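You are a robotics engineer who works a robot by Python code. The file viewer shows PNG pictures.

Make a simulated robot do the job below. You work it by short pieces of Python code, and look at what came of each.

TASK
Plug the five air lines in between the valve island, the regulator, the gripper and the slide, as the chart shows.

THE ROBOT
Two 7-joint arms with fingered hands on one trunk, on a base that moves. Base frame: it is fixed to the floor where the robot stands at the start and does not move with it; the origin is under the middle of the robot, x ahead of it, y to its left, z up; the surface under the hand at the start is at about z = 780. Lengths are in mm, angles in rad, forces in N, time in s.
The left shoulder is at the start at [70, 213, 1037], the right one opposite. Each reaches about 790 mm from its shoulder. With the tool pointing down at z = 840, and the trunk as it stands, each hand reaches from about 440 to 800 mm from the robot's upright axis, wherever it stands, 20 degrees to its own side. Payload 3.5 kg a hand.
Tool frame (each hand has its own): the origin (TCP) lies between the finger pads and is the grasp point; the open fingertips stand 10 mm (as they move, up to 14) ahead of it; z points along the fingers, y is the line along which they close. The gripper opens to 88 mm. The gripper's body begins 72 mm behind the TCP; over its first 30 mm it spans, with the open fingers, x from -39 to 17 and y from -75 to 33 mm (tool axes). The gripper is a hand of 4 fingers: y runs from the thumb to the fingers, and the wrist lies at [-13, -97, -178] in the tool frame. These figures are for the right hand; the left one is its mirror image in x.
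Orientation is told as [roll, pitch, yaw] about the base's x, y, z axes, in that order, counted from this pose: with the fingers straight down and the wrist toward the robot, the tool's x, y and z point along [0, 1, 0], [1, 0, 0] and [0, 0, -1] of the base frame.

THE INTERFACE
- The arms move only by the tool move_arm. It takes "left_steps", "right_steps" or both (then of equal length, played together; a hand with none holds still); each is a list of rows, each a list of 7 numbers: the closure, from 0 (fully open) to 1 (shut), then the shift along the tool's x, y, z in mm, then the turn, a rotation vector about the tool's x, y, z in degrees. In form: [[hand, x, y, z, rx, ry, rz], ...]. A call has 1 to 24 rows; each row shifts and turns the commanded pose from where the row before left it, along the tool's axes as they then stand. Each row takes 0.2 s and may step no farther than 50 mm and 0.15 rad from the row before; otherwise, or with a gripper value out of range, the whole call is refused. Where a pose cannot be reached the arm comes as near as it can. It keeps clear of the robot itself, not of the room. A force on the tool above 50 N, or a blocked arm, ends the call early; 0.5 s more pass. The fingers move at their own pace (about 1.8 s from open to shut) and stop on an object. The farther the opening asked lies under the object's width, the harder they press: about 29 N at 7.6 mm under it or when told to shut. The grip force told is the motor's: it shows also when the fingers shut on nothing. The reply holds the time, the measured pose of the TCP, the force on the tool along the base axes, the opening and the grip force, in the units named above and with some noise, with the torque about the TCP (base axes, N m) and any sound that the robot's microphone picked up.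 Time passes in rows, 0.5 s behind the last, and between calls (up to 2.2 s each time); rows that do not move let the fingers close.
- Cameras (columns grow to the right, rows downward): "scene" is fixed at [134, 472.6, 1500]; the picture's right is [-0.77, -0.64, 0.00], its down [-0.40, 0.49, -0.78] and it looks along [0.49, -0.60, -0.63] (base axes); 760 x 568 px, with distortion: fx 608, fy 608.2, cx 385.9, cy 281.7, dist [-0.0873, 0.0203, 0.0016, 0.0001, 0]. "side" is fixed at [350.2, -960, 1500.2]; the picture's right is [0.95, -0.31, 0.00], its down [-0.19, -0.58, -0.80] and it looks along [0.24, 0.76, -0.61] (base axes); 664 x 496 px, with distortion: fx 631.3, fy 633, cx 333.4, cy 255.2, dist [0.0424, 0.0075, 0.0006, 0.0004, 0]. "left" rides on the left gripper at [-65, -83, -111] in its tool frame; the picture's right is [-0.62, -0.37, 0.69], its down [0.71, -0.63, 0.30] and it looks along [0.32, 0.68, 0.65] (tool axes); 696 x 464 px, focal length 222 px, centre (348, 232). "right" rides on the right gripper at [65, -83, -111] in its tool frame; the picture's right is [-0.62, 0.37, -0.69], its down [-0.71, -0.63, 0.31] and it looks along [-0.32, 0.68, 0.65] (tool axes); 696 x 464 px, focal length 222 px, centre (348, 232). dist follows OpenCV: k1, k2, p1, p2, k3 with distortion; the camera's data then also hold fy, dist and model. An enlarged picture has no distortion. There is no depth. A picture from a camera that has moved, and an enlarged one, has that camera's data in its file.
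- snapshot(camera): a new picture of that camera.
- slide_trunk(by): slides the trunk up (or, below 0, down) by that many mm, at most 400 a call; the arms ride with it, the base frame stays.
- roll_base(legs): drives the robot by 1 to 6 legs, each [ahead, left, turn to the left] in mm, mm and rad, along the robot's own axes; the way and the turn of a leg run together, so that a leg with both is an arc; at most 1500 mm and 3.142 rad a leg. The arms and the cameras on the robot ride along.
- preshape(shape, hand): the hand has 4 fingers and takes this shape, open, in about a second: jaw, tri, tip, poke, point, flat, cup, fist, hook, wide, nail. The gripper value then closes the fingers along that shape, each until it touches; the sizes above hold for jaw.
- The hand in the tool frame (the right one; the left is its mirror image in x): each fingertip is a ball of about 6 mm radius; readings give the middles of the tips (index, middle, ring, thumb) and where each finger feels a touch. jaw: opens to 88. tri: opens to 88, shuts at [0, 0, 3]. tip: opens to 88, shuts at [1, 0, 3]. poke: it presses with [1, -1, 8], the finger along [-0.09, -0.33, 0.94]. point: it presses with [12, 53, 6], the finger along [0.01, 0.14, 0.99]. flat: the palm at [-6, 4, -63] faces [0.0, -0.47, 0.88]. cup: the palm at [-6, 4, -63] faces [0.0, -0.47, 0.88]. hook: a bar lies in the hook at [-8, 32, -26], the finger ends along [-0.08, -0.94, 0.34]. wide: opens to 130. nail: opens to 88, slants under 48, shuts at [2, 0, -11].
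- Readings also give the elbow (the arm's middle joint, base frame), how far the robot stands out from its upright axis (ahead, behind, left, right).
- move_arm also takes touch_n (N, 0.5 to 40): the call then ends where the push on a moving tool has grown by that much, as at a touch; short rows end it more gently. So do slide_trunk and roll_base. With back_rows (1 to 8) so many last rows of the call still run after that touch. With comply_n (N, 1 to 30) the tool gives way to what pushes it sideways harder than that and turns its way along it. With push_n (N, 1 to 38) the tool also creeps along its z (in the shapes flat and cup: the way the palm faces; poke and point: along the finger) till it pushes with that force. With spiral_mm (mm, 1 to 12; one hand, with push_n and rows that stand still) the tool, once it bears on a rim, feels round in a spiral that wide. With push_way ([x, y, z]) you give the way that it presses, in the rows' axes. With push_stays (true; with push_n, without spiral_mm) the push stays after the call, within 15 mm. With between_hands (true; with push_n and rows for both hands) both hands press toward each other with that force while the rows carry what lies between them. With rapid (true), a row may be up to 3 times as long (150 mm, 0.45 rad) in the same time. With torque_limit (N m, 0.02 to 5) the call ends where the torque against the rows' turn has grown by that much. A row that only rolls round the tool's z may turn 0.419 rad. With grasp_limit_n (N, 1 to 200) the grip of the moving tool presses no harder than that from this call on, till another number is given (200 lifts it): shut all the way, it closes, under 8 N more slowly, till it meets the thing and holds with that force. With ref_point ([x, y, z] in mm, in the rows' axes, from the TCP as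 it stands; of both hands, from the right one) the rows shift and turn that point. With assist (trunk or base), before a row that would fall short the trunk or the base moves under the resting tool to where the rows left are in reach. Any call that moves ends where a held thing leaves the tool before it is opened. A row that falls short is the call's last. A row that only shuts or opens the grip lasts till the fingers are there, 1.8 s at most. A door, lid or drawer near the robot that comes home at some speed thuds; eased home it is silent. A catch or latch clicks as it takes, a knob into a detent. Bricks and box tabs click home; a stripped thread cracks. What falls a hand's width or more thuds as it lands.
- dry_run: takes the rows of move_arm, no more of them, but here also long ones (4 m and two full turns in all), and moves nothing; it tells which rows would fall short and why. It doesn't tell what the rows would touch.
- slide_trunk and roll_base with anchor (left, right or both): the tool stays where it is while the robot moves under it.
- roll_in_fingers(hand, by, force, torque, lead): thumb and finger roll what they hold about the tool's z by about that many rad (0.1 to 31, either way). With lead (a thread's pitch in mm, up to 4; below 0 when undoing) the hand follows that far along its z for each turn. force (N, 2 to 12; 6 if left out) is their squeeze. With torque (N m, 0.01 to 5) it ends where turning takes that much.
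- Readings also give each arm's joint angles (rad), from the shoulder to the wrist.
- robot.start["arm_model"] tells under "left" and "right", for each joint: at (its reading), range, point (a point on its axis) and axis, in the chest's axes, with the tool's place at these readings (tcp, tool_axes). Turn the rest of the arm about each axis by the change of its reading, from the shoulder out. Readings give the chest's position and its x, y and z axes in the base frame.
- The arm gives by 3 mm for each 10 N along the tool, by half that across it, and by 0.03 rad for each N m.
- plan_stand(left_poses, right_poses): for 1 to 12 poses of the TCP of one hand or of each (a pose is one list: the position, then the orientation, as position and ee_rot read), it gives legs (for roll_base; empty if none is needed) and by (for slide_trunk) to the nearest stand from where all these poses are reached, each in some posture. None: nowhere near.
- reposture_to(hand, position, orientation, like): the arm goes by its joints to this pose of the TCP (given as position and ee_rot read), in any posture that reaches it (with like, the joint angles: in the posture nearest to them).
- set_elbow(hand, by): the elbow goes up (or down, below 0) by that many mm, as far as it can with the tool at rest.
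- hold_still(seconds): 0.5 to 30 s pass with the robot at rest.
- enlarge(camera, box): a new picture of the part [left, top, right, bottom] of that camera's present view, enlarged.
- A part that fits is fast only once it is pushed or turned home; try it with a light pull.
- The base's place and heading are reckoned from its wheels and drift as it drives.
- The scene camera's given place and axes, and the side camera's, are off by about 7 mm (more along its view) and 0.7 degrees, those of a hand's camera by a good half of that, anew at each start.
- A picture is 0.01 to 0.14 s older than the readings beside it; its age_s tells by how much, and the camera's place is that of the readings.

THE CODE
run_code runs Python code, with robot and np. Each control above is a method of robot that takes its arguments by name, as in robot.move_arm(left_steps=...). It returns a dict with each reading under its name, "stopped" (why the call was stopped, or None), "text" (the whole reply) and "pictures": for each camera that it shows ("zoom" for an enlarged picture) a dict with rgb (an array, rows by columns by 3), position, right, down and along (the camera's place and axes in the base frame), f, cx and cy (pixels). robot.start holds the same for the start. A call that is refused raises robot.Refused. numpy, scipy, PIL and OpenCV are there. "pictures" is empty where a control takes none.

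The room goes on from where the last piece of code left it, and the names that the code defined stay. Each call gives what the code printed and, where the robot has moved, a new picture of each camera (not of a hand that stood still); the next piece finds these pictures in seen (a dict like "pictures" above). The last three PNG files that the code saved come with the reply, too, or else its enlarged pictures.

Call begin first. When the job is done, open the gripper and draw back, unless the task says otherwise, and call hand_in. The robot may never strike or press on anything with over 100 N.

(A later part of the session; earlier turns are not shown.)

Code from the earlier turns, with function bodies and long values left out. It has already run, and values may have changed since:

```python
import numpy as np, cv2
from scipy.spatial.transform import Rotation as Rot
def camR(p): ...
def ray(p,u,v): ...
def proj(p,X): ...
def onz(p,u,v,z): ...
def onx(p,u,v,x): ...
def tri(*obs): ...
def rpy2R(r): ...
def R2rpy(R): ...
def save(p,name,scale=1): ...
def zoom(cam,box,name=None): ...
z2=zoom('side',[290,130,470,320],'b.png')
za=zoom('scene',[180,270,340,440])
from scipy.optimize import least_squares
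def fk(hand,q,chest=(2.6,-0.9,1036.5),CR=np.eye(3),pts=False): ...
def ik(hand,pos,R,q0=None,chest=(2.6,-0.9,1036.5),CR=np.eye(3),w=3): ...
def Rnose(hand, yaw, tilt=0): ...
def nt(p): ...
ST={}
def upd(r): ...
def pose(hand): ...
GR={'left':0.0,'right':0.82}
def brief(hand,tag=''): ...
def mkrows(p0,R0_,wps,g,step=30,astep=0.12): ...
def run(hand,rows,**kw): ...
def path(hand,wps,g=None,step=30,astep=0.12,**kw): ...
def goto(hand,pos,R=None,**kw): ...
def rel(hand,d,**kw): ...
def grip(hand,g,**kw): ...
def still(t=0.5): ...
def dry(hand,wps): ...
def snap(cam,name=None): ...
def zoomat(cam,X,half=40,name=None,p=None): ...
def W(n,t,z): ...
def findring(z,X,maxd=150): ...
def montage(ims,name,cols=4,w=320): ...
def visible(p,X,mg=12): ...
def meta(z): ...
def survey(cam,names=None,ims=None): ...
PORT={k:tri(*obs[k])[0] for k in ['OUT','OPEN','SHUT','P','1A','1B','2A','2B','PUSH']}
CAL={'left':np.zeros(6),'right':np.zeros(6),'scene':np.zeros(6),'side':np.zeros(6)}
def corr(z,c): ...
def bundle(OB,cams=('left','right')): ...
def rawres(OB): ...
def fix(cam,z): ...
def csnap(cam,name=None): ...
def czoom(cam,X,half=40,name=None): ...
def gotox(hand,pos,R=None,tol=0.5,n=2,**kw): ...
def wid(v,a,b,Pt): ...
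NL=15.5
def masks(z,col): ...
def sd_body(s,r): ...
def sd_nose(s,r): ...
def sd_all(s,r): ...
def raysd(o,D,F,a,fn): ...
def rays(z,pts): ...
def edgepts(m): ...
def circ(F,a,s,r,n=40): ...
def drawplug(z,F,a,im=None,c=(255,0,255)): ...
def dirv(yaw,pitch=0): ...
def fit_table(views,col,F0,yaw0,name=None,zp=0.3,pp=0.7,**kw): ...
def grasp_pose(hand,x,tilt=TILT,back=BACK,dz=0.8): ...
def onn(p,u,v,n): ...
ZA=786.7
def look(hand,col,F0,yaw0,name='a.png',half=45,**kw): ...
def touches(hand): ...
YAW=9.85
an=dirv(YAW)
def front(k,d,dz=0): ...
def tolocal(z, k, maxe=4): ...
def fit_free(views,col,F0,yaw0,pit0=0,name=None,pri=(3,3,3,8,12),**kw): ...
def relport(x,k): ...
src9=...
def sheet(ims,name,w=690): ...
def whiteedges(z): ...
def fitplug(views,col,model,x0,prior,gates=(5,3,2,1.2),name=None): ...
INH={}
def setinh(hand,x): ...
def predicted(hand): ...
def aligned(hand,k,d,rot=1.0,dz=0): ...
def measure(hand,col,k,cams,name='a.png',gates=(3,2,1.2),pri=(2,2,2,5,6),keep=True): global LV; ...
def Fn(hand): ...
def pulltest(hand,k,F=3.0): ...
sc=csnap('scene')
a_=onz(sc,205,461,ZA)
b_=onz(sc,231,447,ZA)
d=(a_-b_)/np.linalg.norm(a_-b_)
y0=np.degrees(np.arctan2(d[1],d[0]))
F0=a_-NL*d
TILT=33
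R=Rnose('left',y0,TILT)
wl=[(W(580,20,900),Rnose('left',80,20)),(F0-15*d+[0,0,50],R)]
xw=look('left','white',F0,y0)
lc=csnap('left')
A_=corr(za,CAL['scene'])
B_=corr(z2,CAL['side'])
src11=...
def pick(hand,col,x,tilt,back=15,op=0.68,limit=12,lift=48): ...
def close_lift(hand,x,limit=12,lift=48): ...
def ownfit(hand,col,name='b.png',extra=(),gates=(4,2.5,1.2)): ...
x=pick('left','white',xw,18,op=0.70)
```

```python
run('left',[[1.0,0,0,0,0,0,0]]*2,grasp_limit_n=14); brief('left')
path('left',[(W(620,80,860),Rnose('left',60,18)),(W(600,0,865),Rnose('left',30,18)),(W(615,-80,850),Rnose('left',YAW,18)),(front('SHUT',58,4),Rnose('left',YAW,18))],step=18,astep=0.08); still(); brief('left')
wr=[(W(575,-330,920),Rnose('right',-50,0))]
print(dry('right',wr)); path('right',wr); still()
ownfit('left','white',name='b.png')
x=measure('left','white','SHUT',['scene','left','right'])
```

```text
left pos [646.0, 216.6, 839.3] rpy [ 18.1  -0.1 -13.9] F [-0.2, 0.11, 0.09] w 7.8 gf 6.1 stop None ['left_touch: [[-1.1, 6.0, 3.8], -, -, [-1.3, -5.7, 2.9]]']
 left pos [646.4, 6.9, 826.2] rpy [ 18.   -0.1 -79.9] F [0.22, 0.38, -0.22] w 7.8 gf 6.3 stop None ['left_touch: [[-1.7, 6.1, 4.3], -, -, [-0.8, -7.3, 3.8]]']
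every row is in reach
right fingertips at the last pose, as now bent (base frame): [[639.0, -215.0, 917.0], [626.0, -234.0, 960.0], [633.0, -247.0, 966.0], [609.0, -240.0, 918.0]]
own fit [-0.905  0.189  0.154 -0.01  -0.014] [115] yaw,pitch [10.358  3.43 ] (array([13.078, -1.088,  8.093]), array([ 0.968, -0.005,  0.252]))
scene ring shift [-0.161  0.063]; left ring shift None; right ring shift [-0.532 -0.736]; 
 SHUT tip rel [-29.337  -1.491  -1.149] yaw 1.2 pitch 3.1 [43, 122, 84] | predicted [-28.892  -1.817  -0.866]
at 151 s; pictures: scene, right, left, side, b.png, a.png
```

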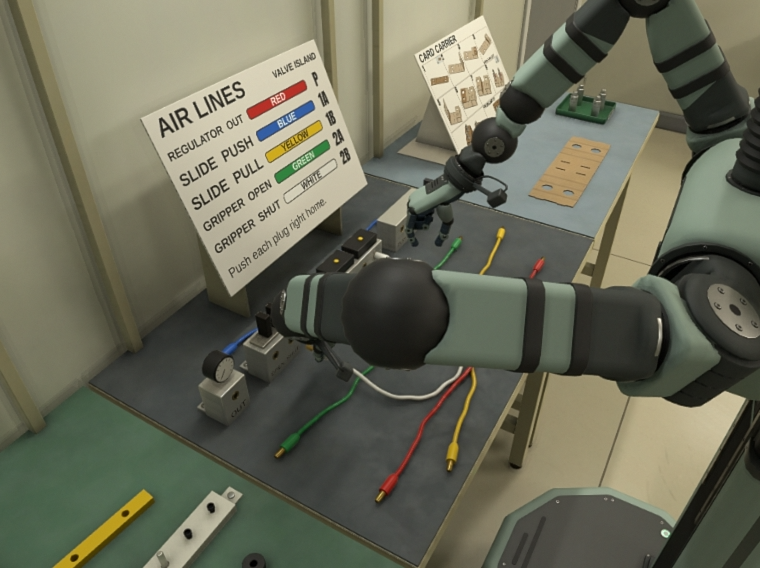

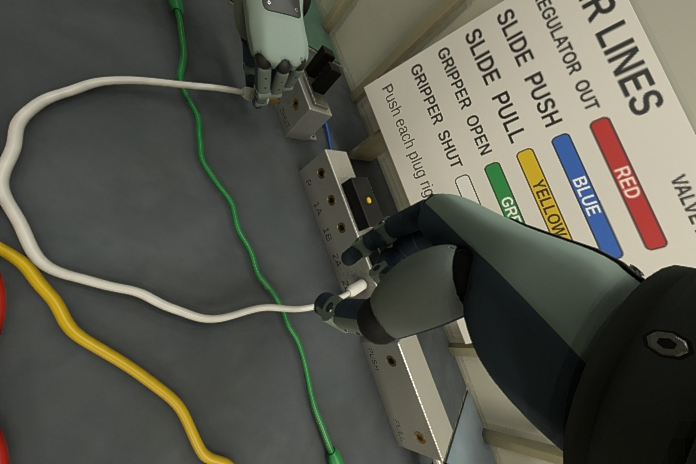

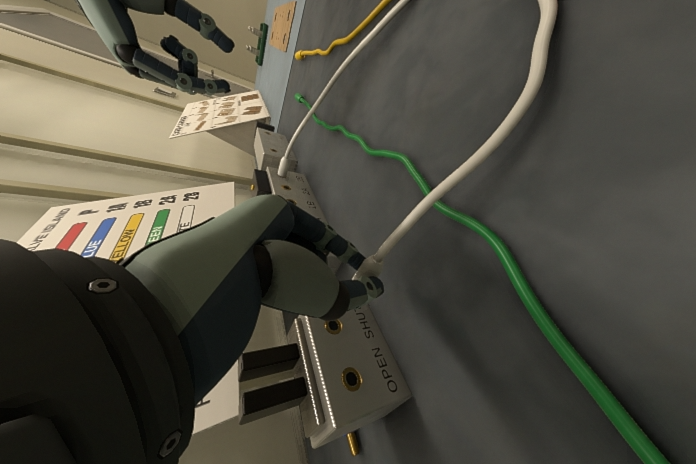

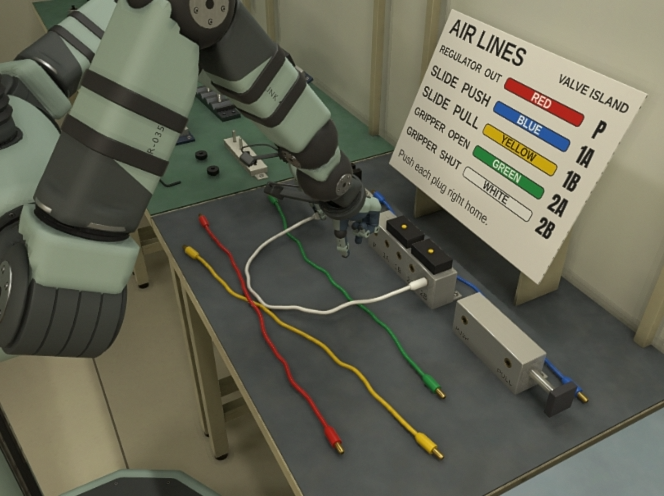

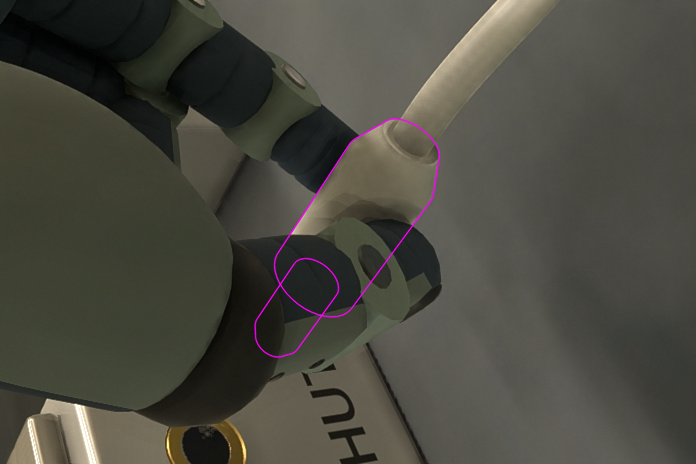

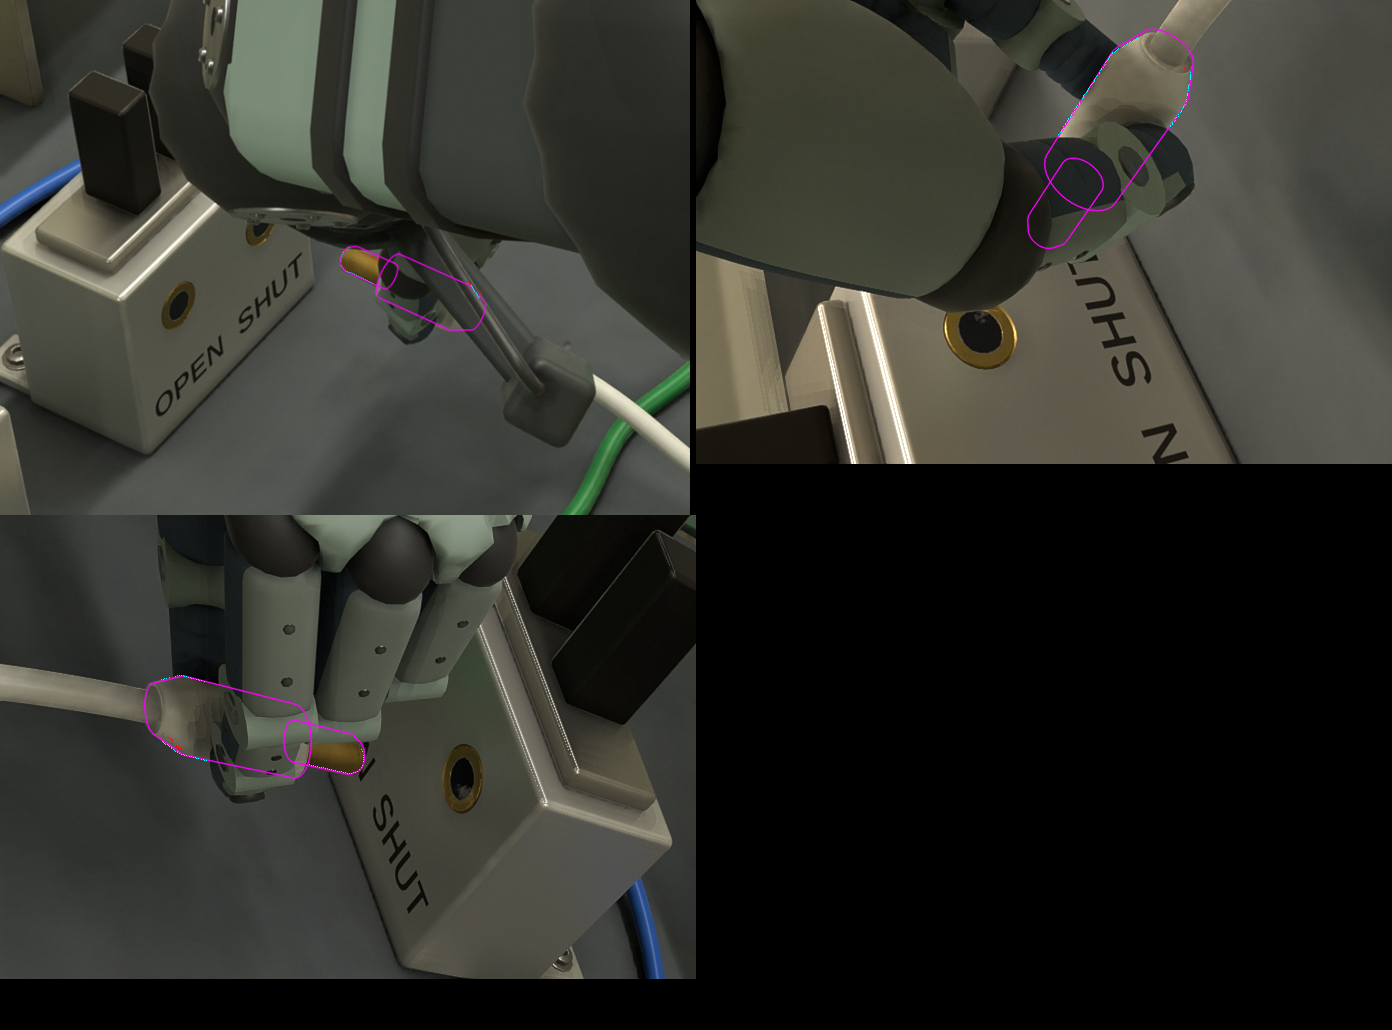

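```python
src12=r'''
lt=np.cross([0,0,1],an)
def heard(): return [l for l in ST['text'].split('\n') if 'heard' in l]
def enter(hand,col,k,cams):
    goto(hand,*aligned(hand,k,5.5),step=6,touch_n=5); still(); brief(hand,'near')
    x=measure(hand,col,k,cams,name='b.png'); e=relport(x,k)
    if abs(x[3]-YAW)>2.5 or abs(x[4])>2.5 or np.hypot(e[1],e[2])>1.5:
        goto(hand,*aligned(hand,k,4),step=3,touch_n=5); still(); x=measure(hand,col,k,cams,name='b.png'); e=relport(x,k)
    rel(hand,(-2.5-e[0])*an-e[1]*lt-np.array([0,0,e[2]]),step=2)
    rel(hand,an*10,step=1.5,touch_n=3.5); brief(hand,'in'); print(relport(predicted(hand),k),Fn(hand))
    x=measure(hand,col,k,cams,name='a.png'); return relport(x,k)
def home(hand,k,Fmax=26):
    run(hand,[[1.0,0,0,0,0,0,0]]*3,grasp_limit_n=30); print('grip',ST[hand+'_grasp_force'],Fn(hand),heard())
    snapd=False
    for i in range(14):
        f=Fn(hand); lat=np.clip(f[1]*0.25,-1,1)*lt+np.clip(f[2]*0.25,-1,1)*np.array([0,0,1])
        r=rel(hand,an*2+lat,step=1,touch_n=12); e=relport(predicted(hand),k)
        print('  ',e,Fn(hand),ST[hand+'_grasp_force'],touches(hand),heard(),r['stopped'] or '')
        if any('snap' in h for h in heard()): snapd=True; break
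        if r['stopped'] or Fn(hand)[0]<-Fmax or e[0]>19.5: break
    return snapd
def release(hand,k,col,cams,op=0.72):
    grip(hand,op); brief(hand,'open')
    p=pose(hand)[0]; path(hand,[(p-5*an+[0,0,22],None)],step=6,touch_n=5); goto(hand,p-30*an+[0,0,70],step=12); still(); brief(hand,'clear')
    sheet([drawplug(czoom(c,front(k,10),42),front(k,0.3),an) if False else czoom(c,front(k,10),42)['rgb'] for c in cams],'a.png')
'''
open('h12.py','w').write(src12); exec(src12)
e=enter('left','white','SHUT',['scene','left','right'])
```

```text
near left pos [672.3, 13.9, 827.8] rpy [ 14.8  -0.3 -81. ] F [-0.37, -0.34, 0.23] w 7.8 gf 6.3 stop None ['left_touch: [[-2.9, 6.1, 5.0], -, -, [-1.5, -6.0, 2.7]]']
scene ring shift [-0.183  0.034]; left ring shift None; right ring shift None; 
 SHUT tip rel [-2.907 -0.554 -0.988] yaw 0.6 pitch 2.1 [14, 115, 86] | predicted [-3.639  0.353 -1.059]
STOPPED stopped in row 7 (left hand): the force on the tool changed by as much as was asked; the commanded pose now lies on the row's line, as far along as the tool got
in left pos [679.6, 15.5, 828.0] rpy [ 14.7  -0.2 -81.1] F [-2.2, -0.6, -0.2] w 8.7 gf 12.8 stop stopped in row 7 (left hand): the force on the tool changed by as much as was asked; the commanded pose now lies on the row's line, as far along as the tool got ['left_touch: [[-0.5, 6.8, 2.8], -, -, [-0.5, -5.6, 1.8]]']
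[ 4.55  -0.279 -0.848] [-2.27  -0.215 -0.2  ]
scene ring shift [-0.171  0.017]; left ring shift None; right ring shift None; 
 SHUT tip rel [ 4.614 -2.124 -2.413] yaw -2.0 pitch -2.4 [27, 106, 71] | predicted [ 4.55  -0.279 -0.848]
at 156 s; pictures: scene, left, side, b.png, a.png
```

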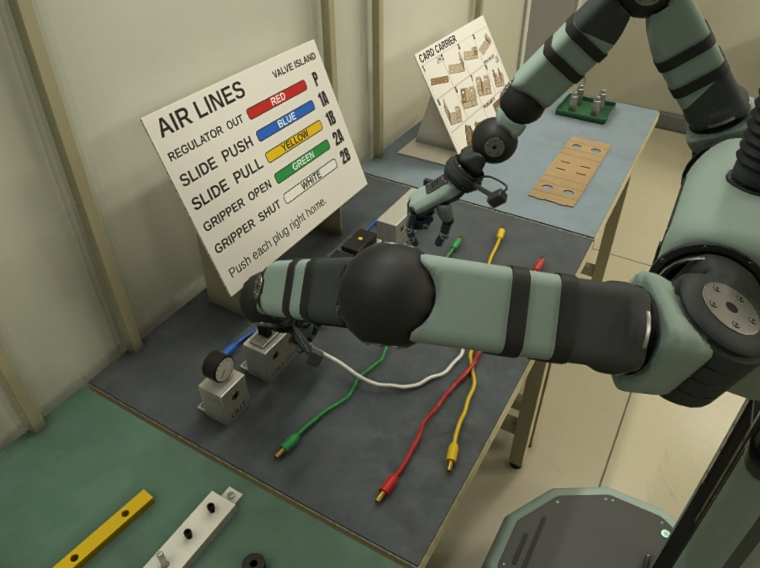

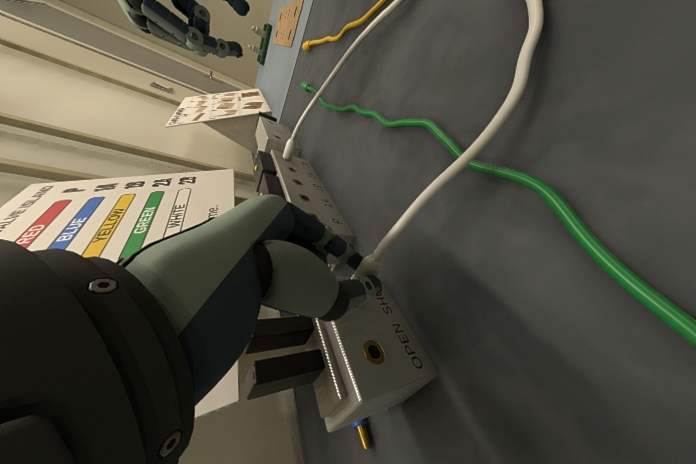

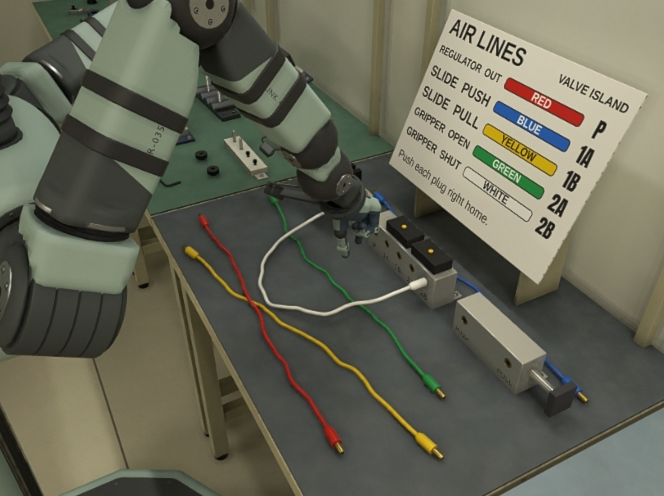

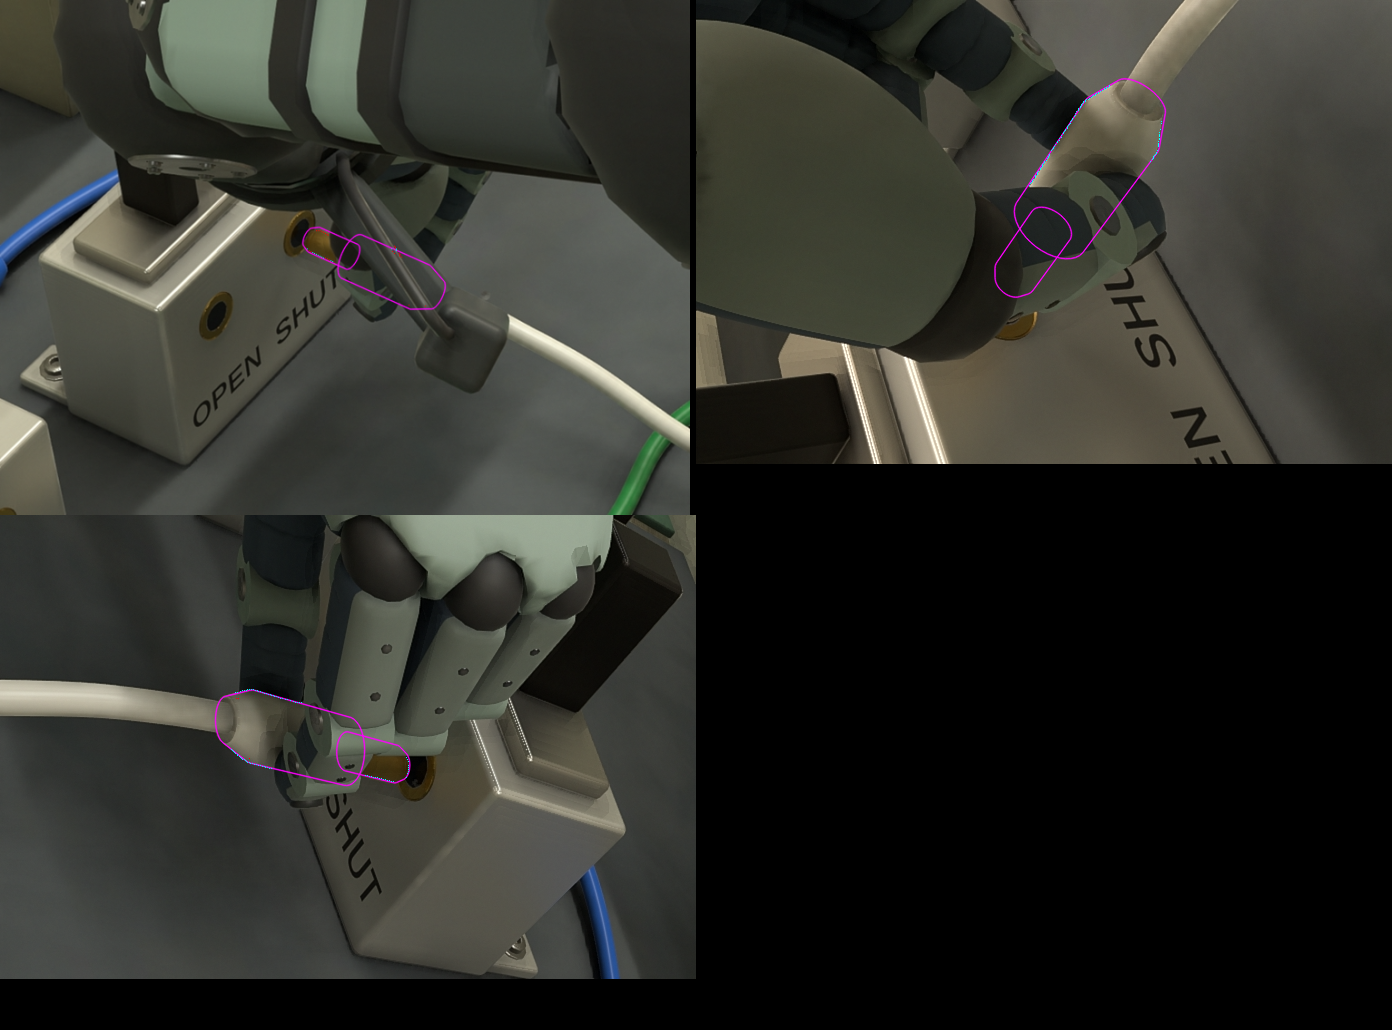

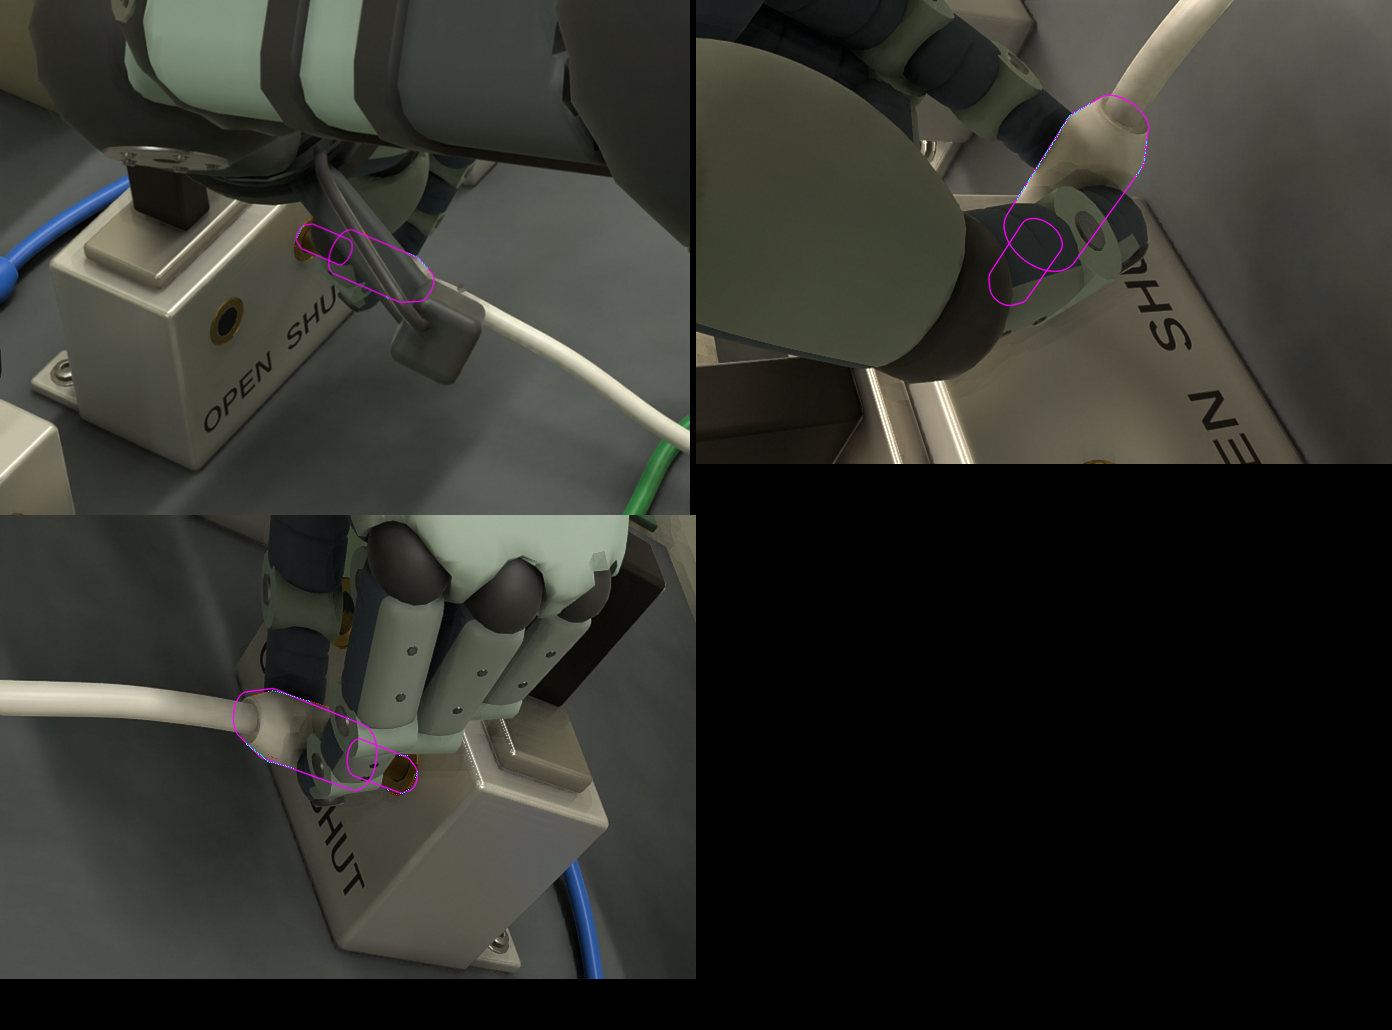

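```python
_masks=masks
def masks(z,col):
    mb,mn=_masks(z,col)
    for k in PORT:
        if (PORT[k]-z['position'])@z['along']>20:
            uv=proj(z,circ(PORT[k],an,0,8.3))
            if np.abs(uv).max()<5000:
                RING=np.zeros_like(mn); cv2.fillConvexPoly(RING,uv.astype(np.int32),1); z.setdefault('_ring',np.zeros_like(mn)); z['_ring']|=RING
    return mb,mn
src9=src9.replace("p=edgepts(m)\n","p=edgepts(m)\n                if len(p) and '_ring' in z and fn is not sd_body: p=p[z['_ring'][p[:,1].astype(int),p[:,0].astype(int)]==0]\n")
exec(src9)
ok=home('left','SHUT'); print(ok)
```

```text
grip 12.3 [-1.774 -0.92  -0.21 ] []
   [ 4.927 -2.691 -0.787] [-3.979 -0.121 -0.5  ] 29.4 ['left_touch: [[-1.2, 6.7, 2.7], -, -, [-1.2, -6.1, 2.4]]'] [] 
   [ 7.936 -2.331 -1.987] [-4.168 -1.205 -0.9  ] 29.1 ['left_touch: [[-0.6, 7.3, 3.5], -, -, [-1.5, -5.9, 2.6]]'] [] 
   [ 9.493 -2.759 -1.028] [-2.638 -1.166 -0.4  ] 28.6 ['left_touch: [[-1.0, 7.1, 3.3], -, -, [-1.0, -6.6, 2.4]]'] [] 
   [10.167 -3.455 -1.55 ] [-5.843  1.421 -0.2  ] 28.6 ['left_touch: [[-0.8, 7.1, 3.1], -, -, [-1.5, -6.1, 1.9]]'] [] 
   [10.588 -3.37  -1.318] [-7.188  1.857  0.4  ] 29.1 ['left_touch: [[-0.6, 7.7, 2.9], -, -, [-1.5, -5.7, 1.6]]'] [] 
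   [12.364 -2.977 -0.408] [-9.317  0.704  0.5  ] 28.9 ['left_touch: [[-1.8, 7.7, 3.3], -, -, [-2.4, -6.6, 2.2]]'] [] 
   [12.786 -2.301 -1.539] [-12.705   0.481   0.4  ] 29.0 ['left_touch: [[-0.6, 6.8, 2.8], -, -, [-2.4, -6.1, 1.9]]'] [] 
   [16.922 -1.902 -2.108] [-10.161  -0.063  -0.3  ] 28.9 ['left_touch: [[-1.0, 6.5, 2.8], -, -, [-2.2, -5.8, 2.3]]'] ['heard: snap'] 
True
at 164 s; pictures: scene, left, side
```

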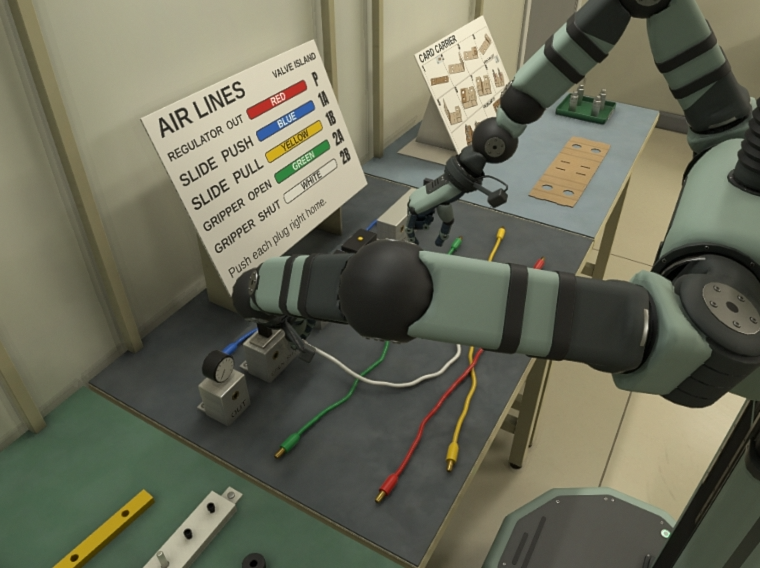

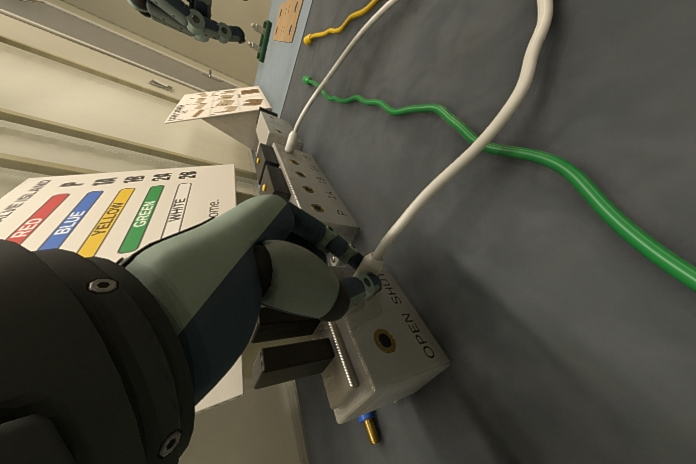

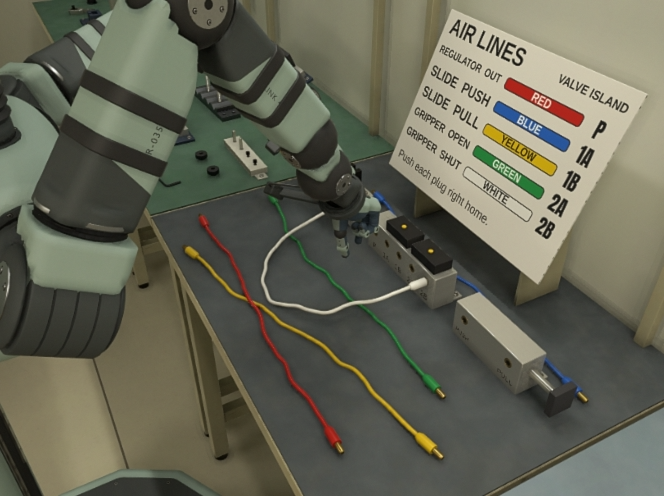

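```python
def finish(hand,k,col,cams,op=0.72):
    if Fn(hand)[0]>-14: rel(hand,an*2,step=1,touch_n=8); print('stop',relport(predicted(hand),k),Fn(hand),heard())
    pulltest(hand,k); release(hand,k,col,cams,op)
finish('left','SHUT','white',['right','left'])
```

```text
stop [17.229 -1.817 -2.5  ] [-11.66   -0.513  -0.9  ] []
  pull [-7.779  0.326  0.24 ] [16.769 -1.733 -2.387] []
  pull [-2.904 -0.765 -0.76 ] [15.359 -1.752 -1.397] []
  pull [-0.303  0.124 -2.46 ] [14.951 -1.721 -1.097] []
  pull [ 2.697  1.034 -2.58 ] [14.017 -3.068 -1.138] []
  pull [ 3.475 -0.268 -1.35 ] [13.851 -2.923 -1.273] []
  rest [ 2.432  0.268 -0.36 ]
open left pos [688.6, 15.9, 828.9] rpy [ 15.    0.1 -81. ] F [0.96, 0.27, 0.01] w 25.8 gf 0.0 stop None []
clear left pos [658.6, 10.9, 897.5] rpy [ 15.   0. -81.] F [-0.12, -0.17, -0.13] w 25.8 gf 0.1 stop None []
at 177 s; pictures: scene, left, side, a.png
```

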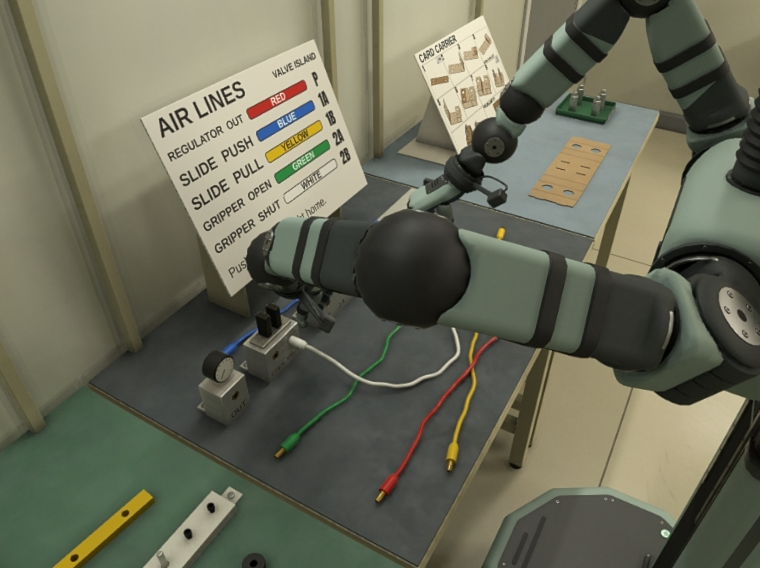

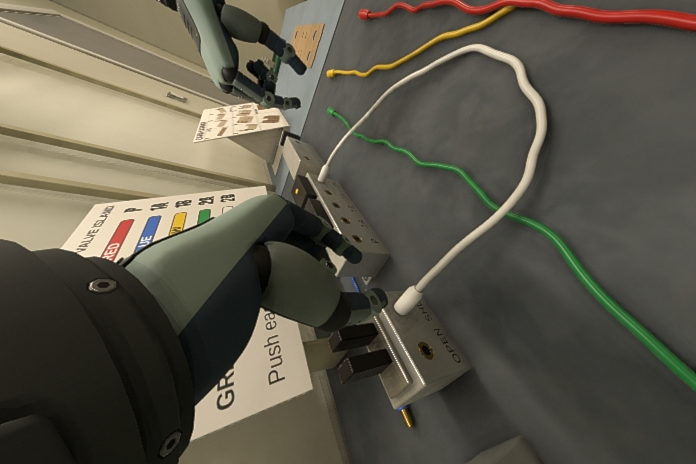

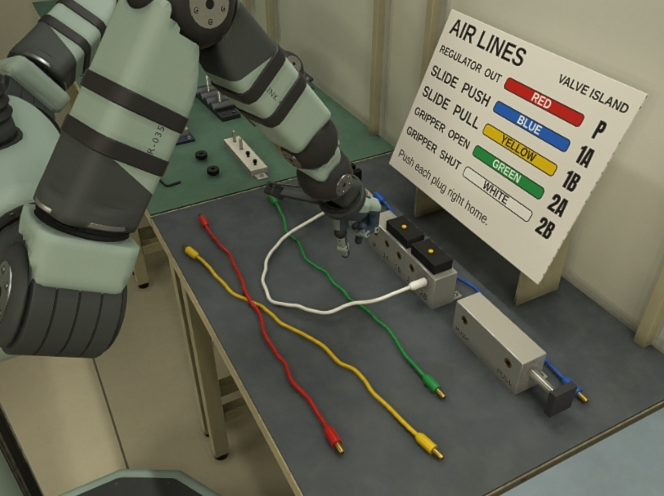

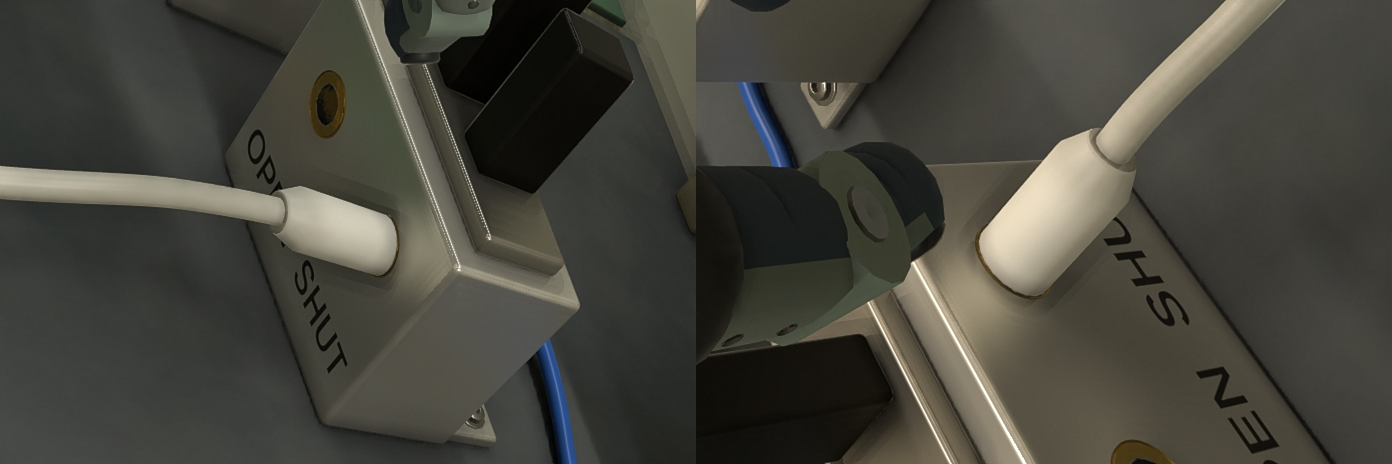

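```python
goto('right',W(560,-520,950),Rnose('right',-60,10))
sc=csnap('scene'); sd=csnap('side')
for n,u,v in [('fixture',225,488),('fixture',242,497),('fixture',200,568),('yellow bar',150,495),('washer',254,562)]: print(n,nt(onz(sc,u,v,785)))
for n,u,v in [('allen',178,182),('washer',213,171),('washer',200,155),('fixture',262,176),('fixture',232,140)]: print(n,nt(onz(sd,u,v,785)))
def guess(c,tip,rear):
    a_=onz(c,*tip,ZA); b_=onz(c,*rear,ZA); d=(a_-b_)/np.linalg.norm(a_-b_); y0=np.degrees(np.arctan2(d[1],d[0])); F0=a_-NL*d; print('guess',nt(F0),y0,np.linalg.norm(a_-b_)); return np.r_[F0,y0,0]
g=guess(sc,(277,458),(298,434)); guess(sd,(443,397),(426,375))
wl=[(W(590,0,900),Rnose('left',60,25)),(g[:3]-15*dirv(g[3])+[0,0,50],Rnose('left',g[3],30))]
print(dry('left',wl)); path('left',wl,g=0.68); xg=look('left','green',g[:3],g[3])
```

```text
fixture [631.924 141.513 785.   ]
fixture [603.664 140.541 785.   ]
fixture [585.151 241.873 785.   ]
yellow bar [710.659 200.892 785.   ]
washer [534.119 202.735 785.   ]
allen [445.582 201.342 785.   ]
washer [528.948 211.31  785.   ]
washer [527.482 295.766 785.   ]
fixture [617.193 139.934 785.   ]
fixture [620.544 331.977 785.   ]
guess [599.861  53.495 786.7  ] 98.72450720636606 48.12763123990779
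guess [ 600.897 -541.717  786.7  ] -83.015060937457 45.464955946534914
every row is in reach
left fingertips at the last pose, as now bent (base frame): [[602.0, 146.0, 835.0], [583.0, 128.0, 876.0], [579.0, 136.0, 889.0], [565.0, 140.0, 836.0]]
green F [583.665 157.607 786.402] nt [602.166  53.86  786.402] yaw 94.1 pitch -0.2 good [170]
at 183 s; pictures: scene, right, left, side, a.png
```

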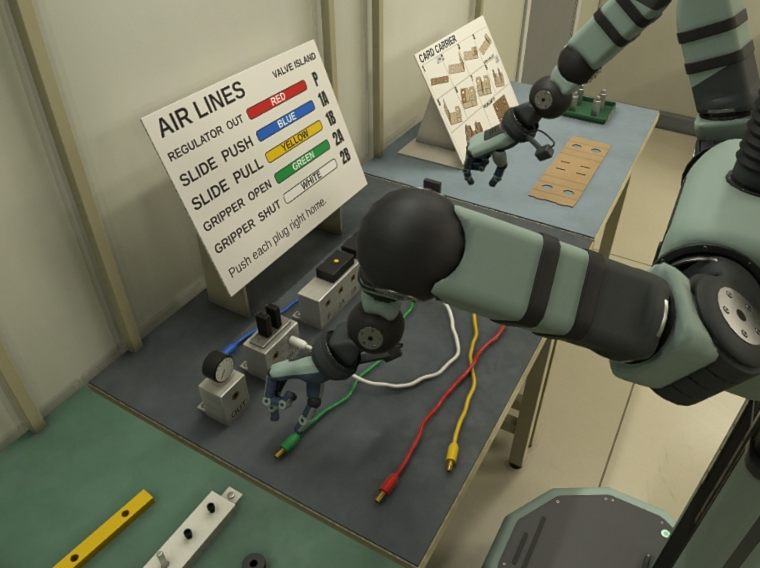

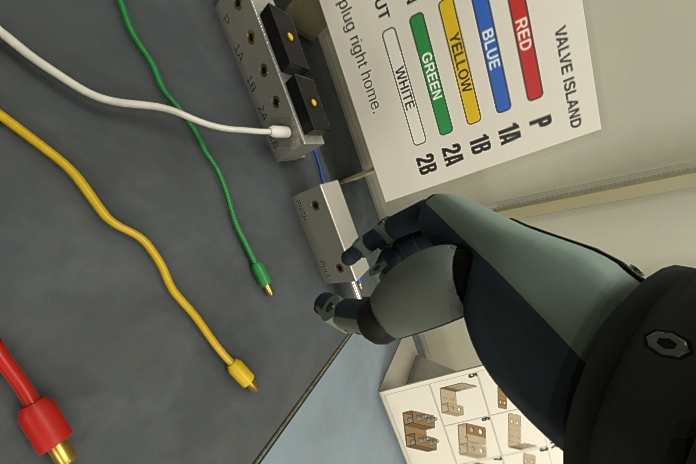

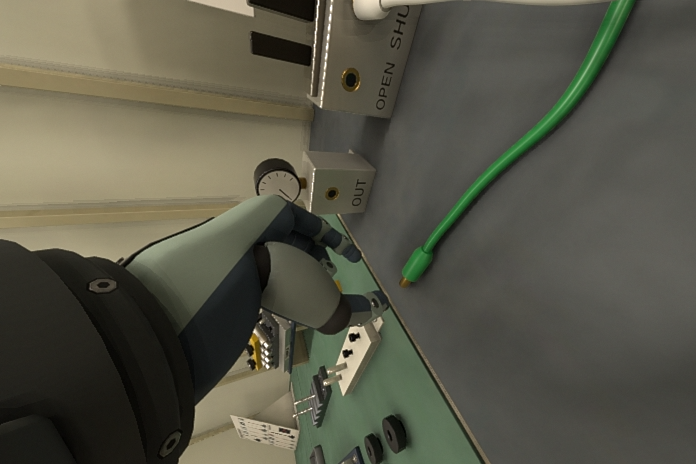

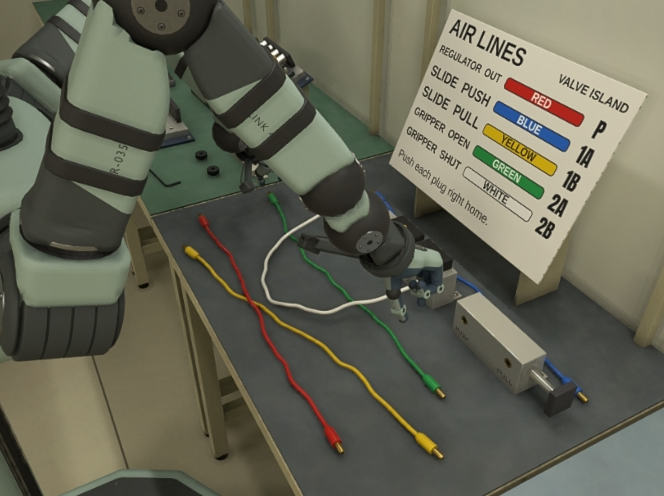

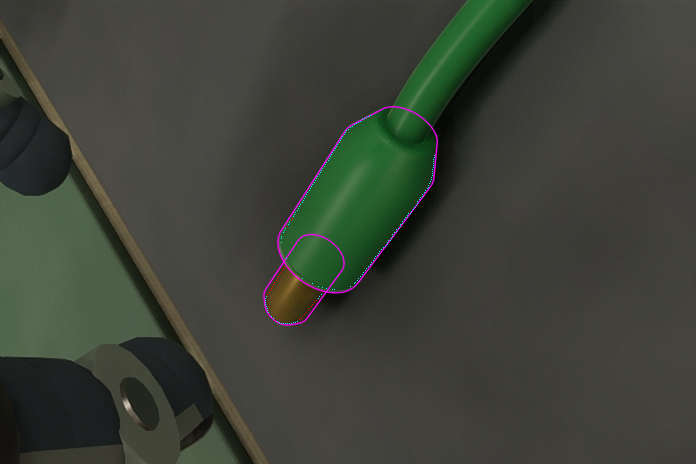

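```python
x=pick('left','green',xg,30)
if x is not None:
    close_lift('left',x); ownfit('left','green')
```

```text
green F [581.725 155.987 786.423] nt [599.974  52.601 786.423] yaw 95.6 pitch 0.3 good [114]
STOPPED stopped in row 7 (left hand): the force on the tool changed by as much as was asked; the commanded pose now lies on the row's line, as far along as the tool got
down left pos [584.8, 138.5, 789.9] rpy [30.3  0.1  5.6] F [0.0, -0.6, 0.4] w 29.4 gf 0.1 stop stopped in row 7 (left hand): the force on the tool changed by as much as was asked; the commanded pose now lies on the row's line, as far along as the tool got ['left_touch: [[-3.2, 22.0, 10.6], -, -, -]']
aim [583.322 139.564 788.936]
shut left pos [585.4, 139.1, 790.3] rpy [30.3  0.1  5.6] F [0.5, 0.51, 2.48] w 8.9 gf 12.1 stop None ['left_touch: [[-2.6, 6.2, 5.3], -, -, [-1.8, -8.1, 2.8]]']
in hand (array([12.87, -1.  , 12.  ]), array([0.867, 0.   , 0.499]))
lifted left pos [583.7, 138.6, 838.2] rpy [30.3  0.1  5.6] F [-0.35, -0.2, -0.23] w 7.7 gf 5.5 stop None ['left_touch: [[-0.5, 4.2, 3.0], -, -, [-1.0, -7.5, 2.2]]']
own fit [ 0.714 -0.442  1.784 -0.026  0.001] [74] yaw,pitch [95.512 -1.142] (array([13.381, -1.43 , 14.128]), array([0.854, 0.001, 0.521]))
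at 193 s; pictures: scene, left, side, a.png, b.png
```

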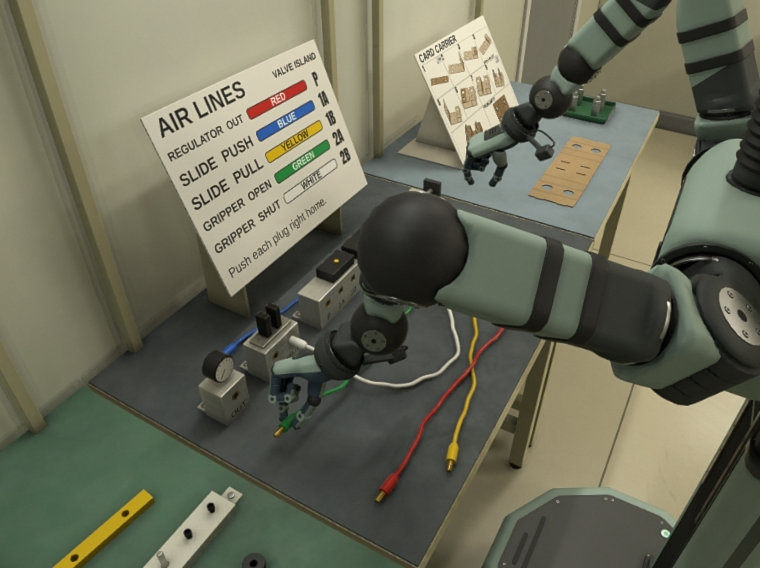

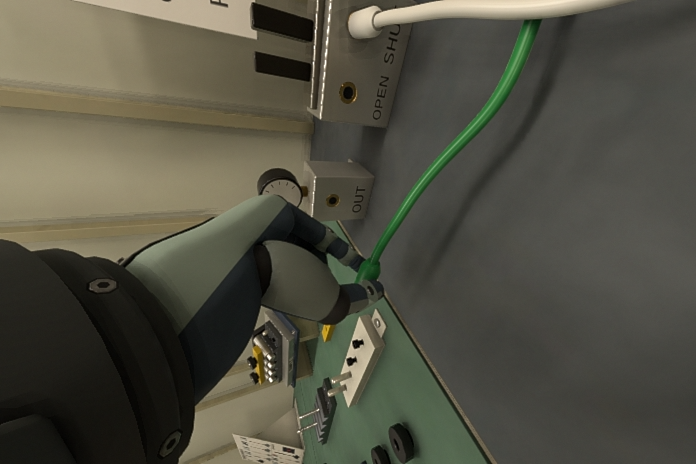

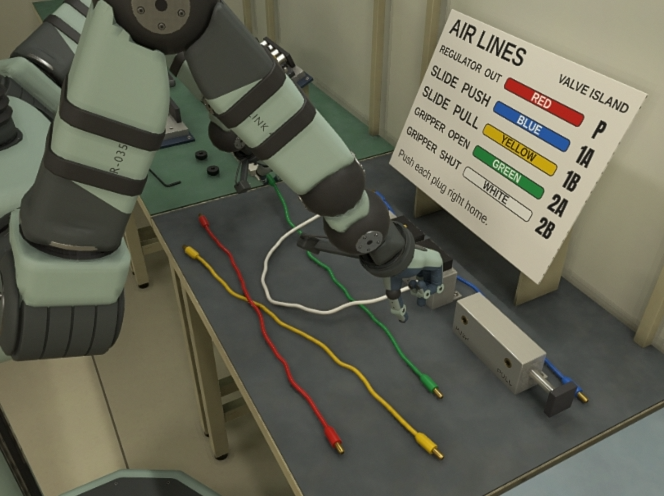

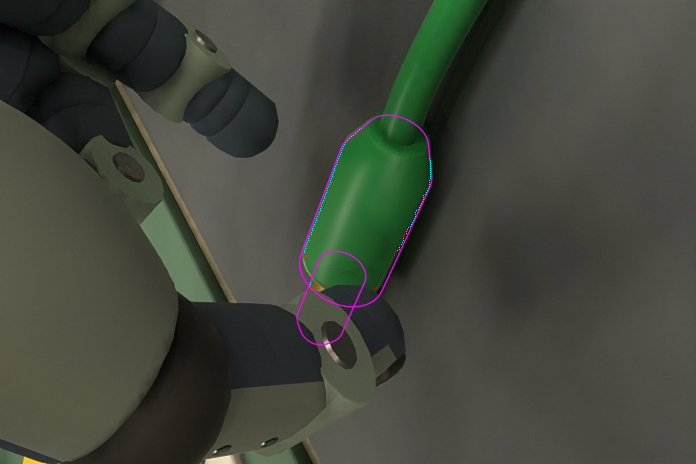

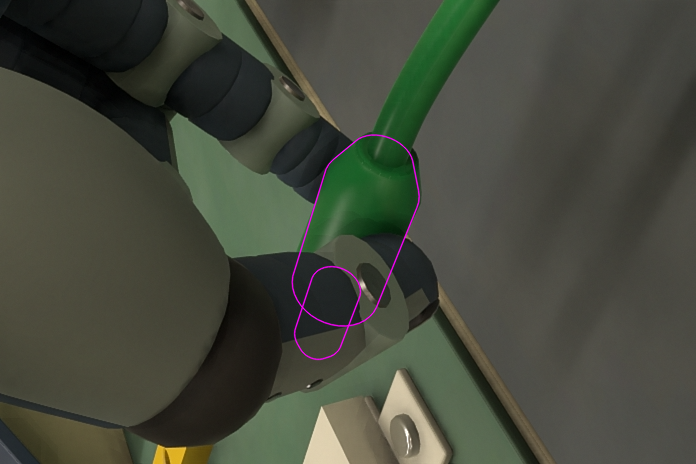

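```python
src13=r'''
def coledges(z,m):
    im=cv2.GaussianBlur(z['rgb'],(0,0),1.2).astype(np.float32)
    # ridge of the colour gradient, kept where the mask lies on one side only
    gx=cv2.Sobel(im,cv2.CV_32F,1,0); gy=cv2.Sobel(im,cv2.CV_32F,0,1); G=np.sqrt((gx**2+gy**2).sum(2))
    p=edgepts(m)
    if not len(p): return p,p
    g=cv2.GaussianBlur(m.astype(np.float32),(0,0),2.5); ui,vi=p.astype(int).T
    n=np.c_[cv2.Sobel(g,cv2.CV_32F,1,0)[vi,ui],cv2.Sobel(g,cv2.CV_32F,0,1)[vi,ui]]; n/=np.linalg.norm(n,axis=1)[:,None]+1e-9
    off=np.arange(-5,2.1,0.5); q=(p[:,None]+off[None,:,None]*n[:,None]).astype(np.float32)
    prof=cv2.remap(G,q[...,0],q[...,1],cv2.INTER_LINEAR); j=prof.argmax(1)
    p2=p+off[j][:,None]*n; H,W_=m.shape
    k=(p2[:,0]>1)&(p2[:,1]>1)&(p2[:,0]<W_-2)&(p2[:,1]<H-2)&(j>0)
    return p2[k],n[k]
def fitplug(views,col,model,x0,prior,gates=(5,3,2,1.2),name=None):
    data=[]
    for i,z in enumerate(views):
        mb,mn=masks(z,col)
        for m,fn in ([(mb|mn,sd_all)] if col=='yellow' else [(mb,sd_body),(mn,sd_nose)]):
            if col=='white' and fn is sd_body: p,nrm=whiteedges(z)
            else: p,nrm=coledges(z,m)
            if len(p) and '_ring' in z and fn is not sd_body:
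                k=z['_ring'][p[:,1].astype(int),p[:,0].astype(int)]==0; p,nrm=p[k],nrm[k]
            if len(p): data.append((i,p,rays(z,p),fn,rays(z,p+2*nrm)))
    x=np.array(x0,float)
    for gate in gates:
        sel=[]
        for i,p,D,fn,D2 in data:
            F,a=model(x,i); o=views[i]['position']; d,s=raysd(o,D,F,a,fn); d2,_=raysd(o,D2,F,a,fn)
            mmpp=np.linalg.norm(D2-D,axis=1)*np.linalg.norm(F-o)
            k=(np.abs(d)<gate)&((s>-29)|(np.abs(d)<gate*0.5))&((d-d2)/mmpp>0.8)
            if k.any(): sel.append((i,p[k],D[k],fn))
        def res(x):
            out=[]
            for i,p,D,fn in sel:
                F,a=model(x,i); d=raysd(views[i]['position'],D,F,a,fn)[0]+0.05
                c=np.where(d>0,gate*0.35,gate*0.25); out.append(np.sign(d)*c*np.sqrt(np.log1p((d/c)**2))/0.6)
            return np.concatenate(out+[(x-np.array(x0))/np.array(prior)])
        x=least_squares(res,x,x_scale=np.array(prior),max_nfev=25).x
    ims=[drawplug(z,*model(x,i)) for i,z in enumerate(views)]; ng=[0]*len(views)
    for i,p,D,fn in sel:
        d=raysd(views[i]['position'],D,*model(x,i),fn)[0]
        for q,dd in zip(p,d): ims[i][int(q[1]),int(q[0])]=(0,255,255) if abs(dd)<0.45 else (255,0,0)
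        ng[i]+=int((np.abs(d)<0.45).sum())
    if name: sheet(ims,name)
    return x,ng
'''
open('h13.py','w').write(src13); exec(src13)
wl=[(W(560,110,850),Rnose('left',108,30)),(W(505,255,868),Rnose('left',114,30))]
print(dry('left',wl)); path('left',wl,step=14,astep=0.08); still(); brief('left'); ownfit('left','green')
```

```text
every row is in reach
left fingertips at the last pose, as now bent (base frame): [[460.0, 344.0, 862.0], [458.0, 322.0, 911.0], [453.0, 330.0, 924.0], [441.0, 334.0, 864.0]]
 left pos [453.1, 339.6, 863.7] rpy [29.9 -0.1 23.9] F [0.33, -0.42, -0.19] w 7.7 gf 5.2 stop None ['left_touch: [[-0.7, 3.9, 3.1], -, -, [-0.8, -8.2, 3.0]]']
own fit [-0.147  0.02  -0.262  0.114 -0.004] [86] yaw,pitch [114.154   5.   ] (array([14.16 , -1.483, 12.132]), array([ 0.907, -0.003,  0.42 ]))
at 198 s; pictures: scene, left, side, b.png
```

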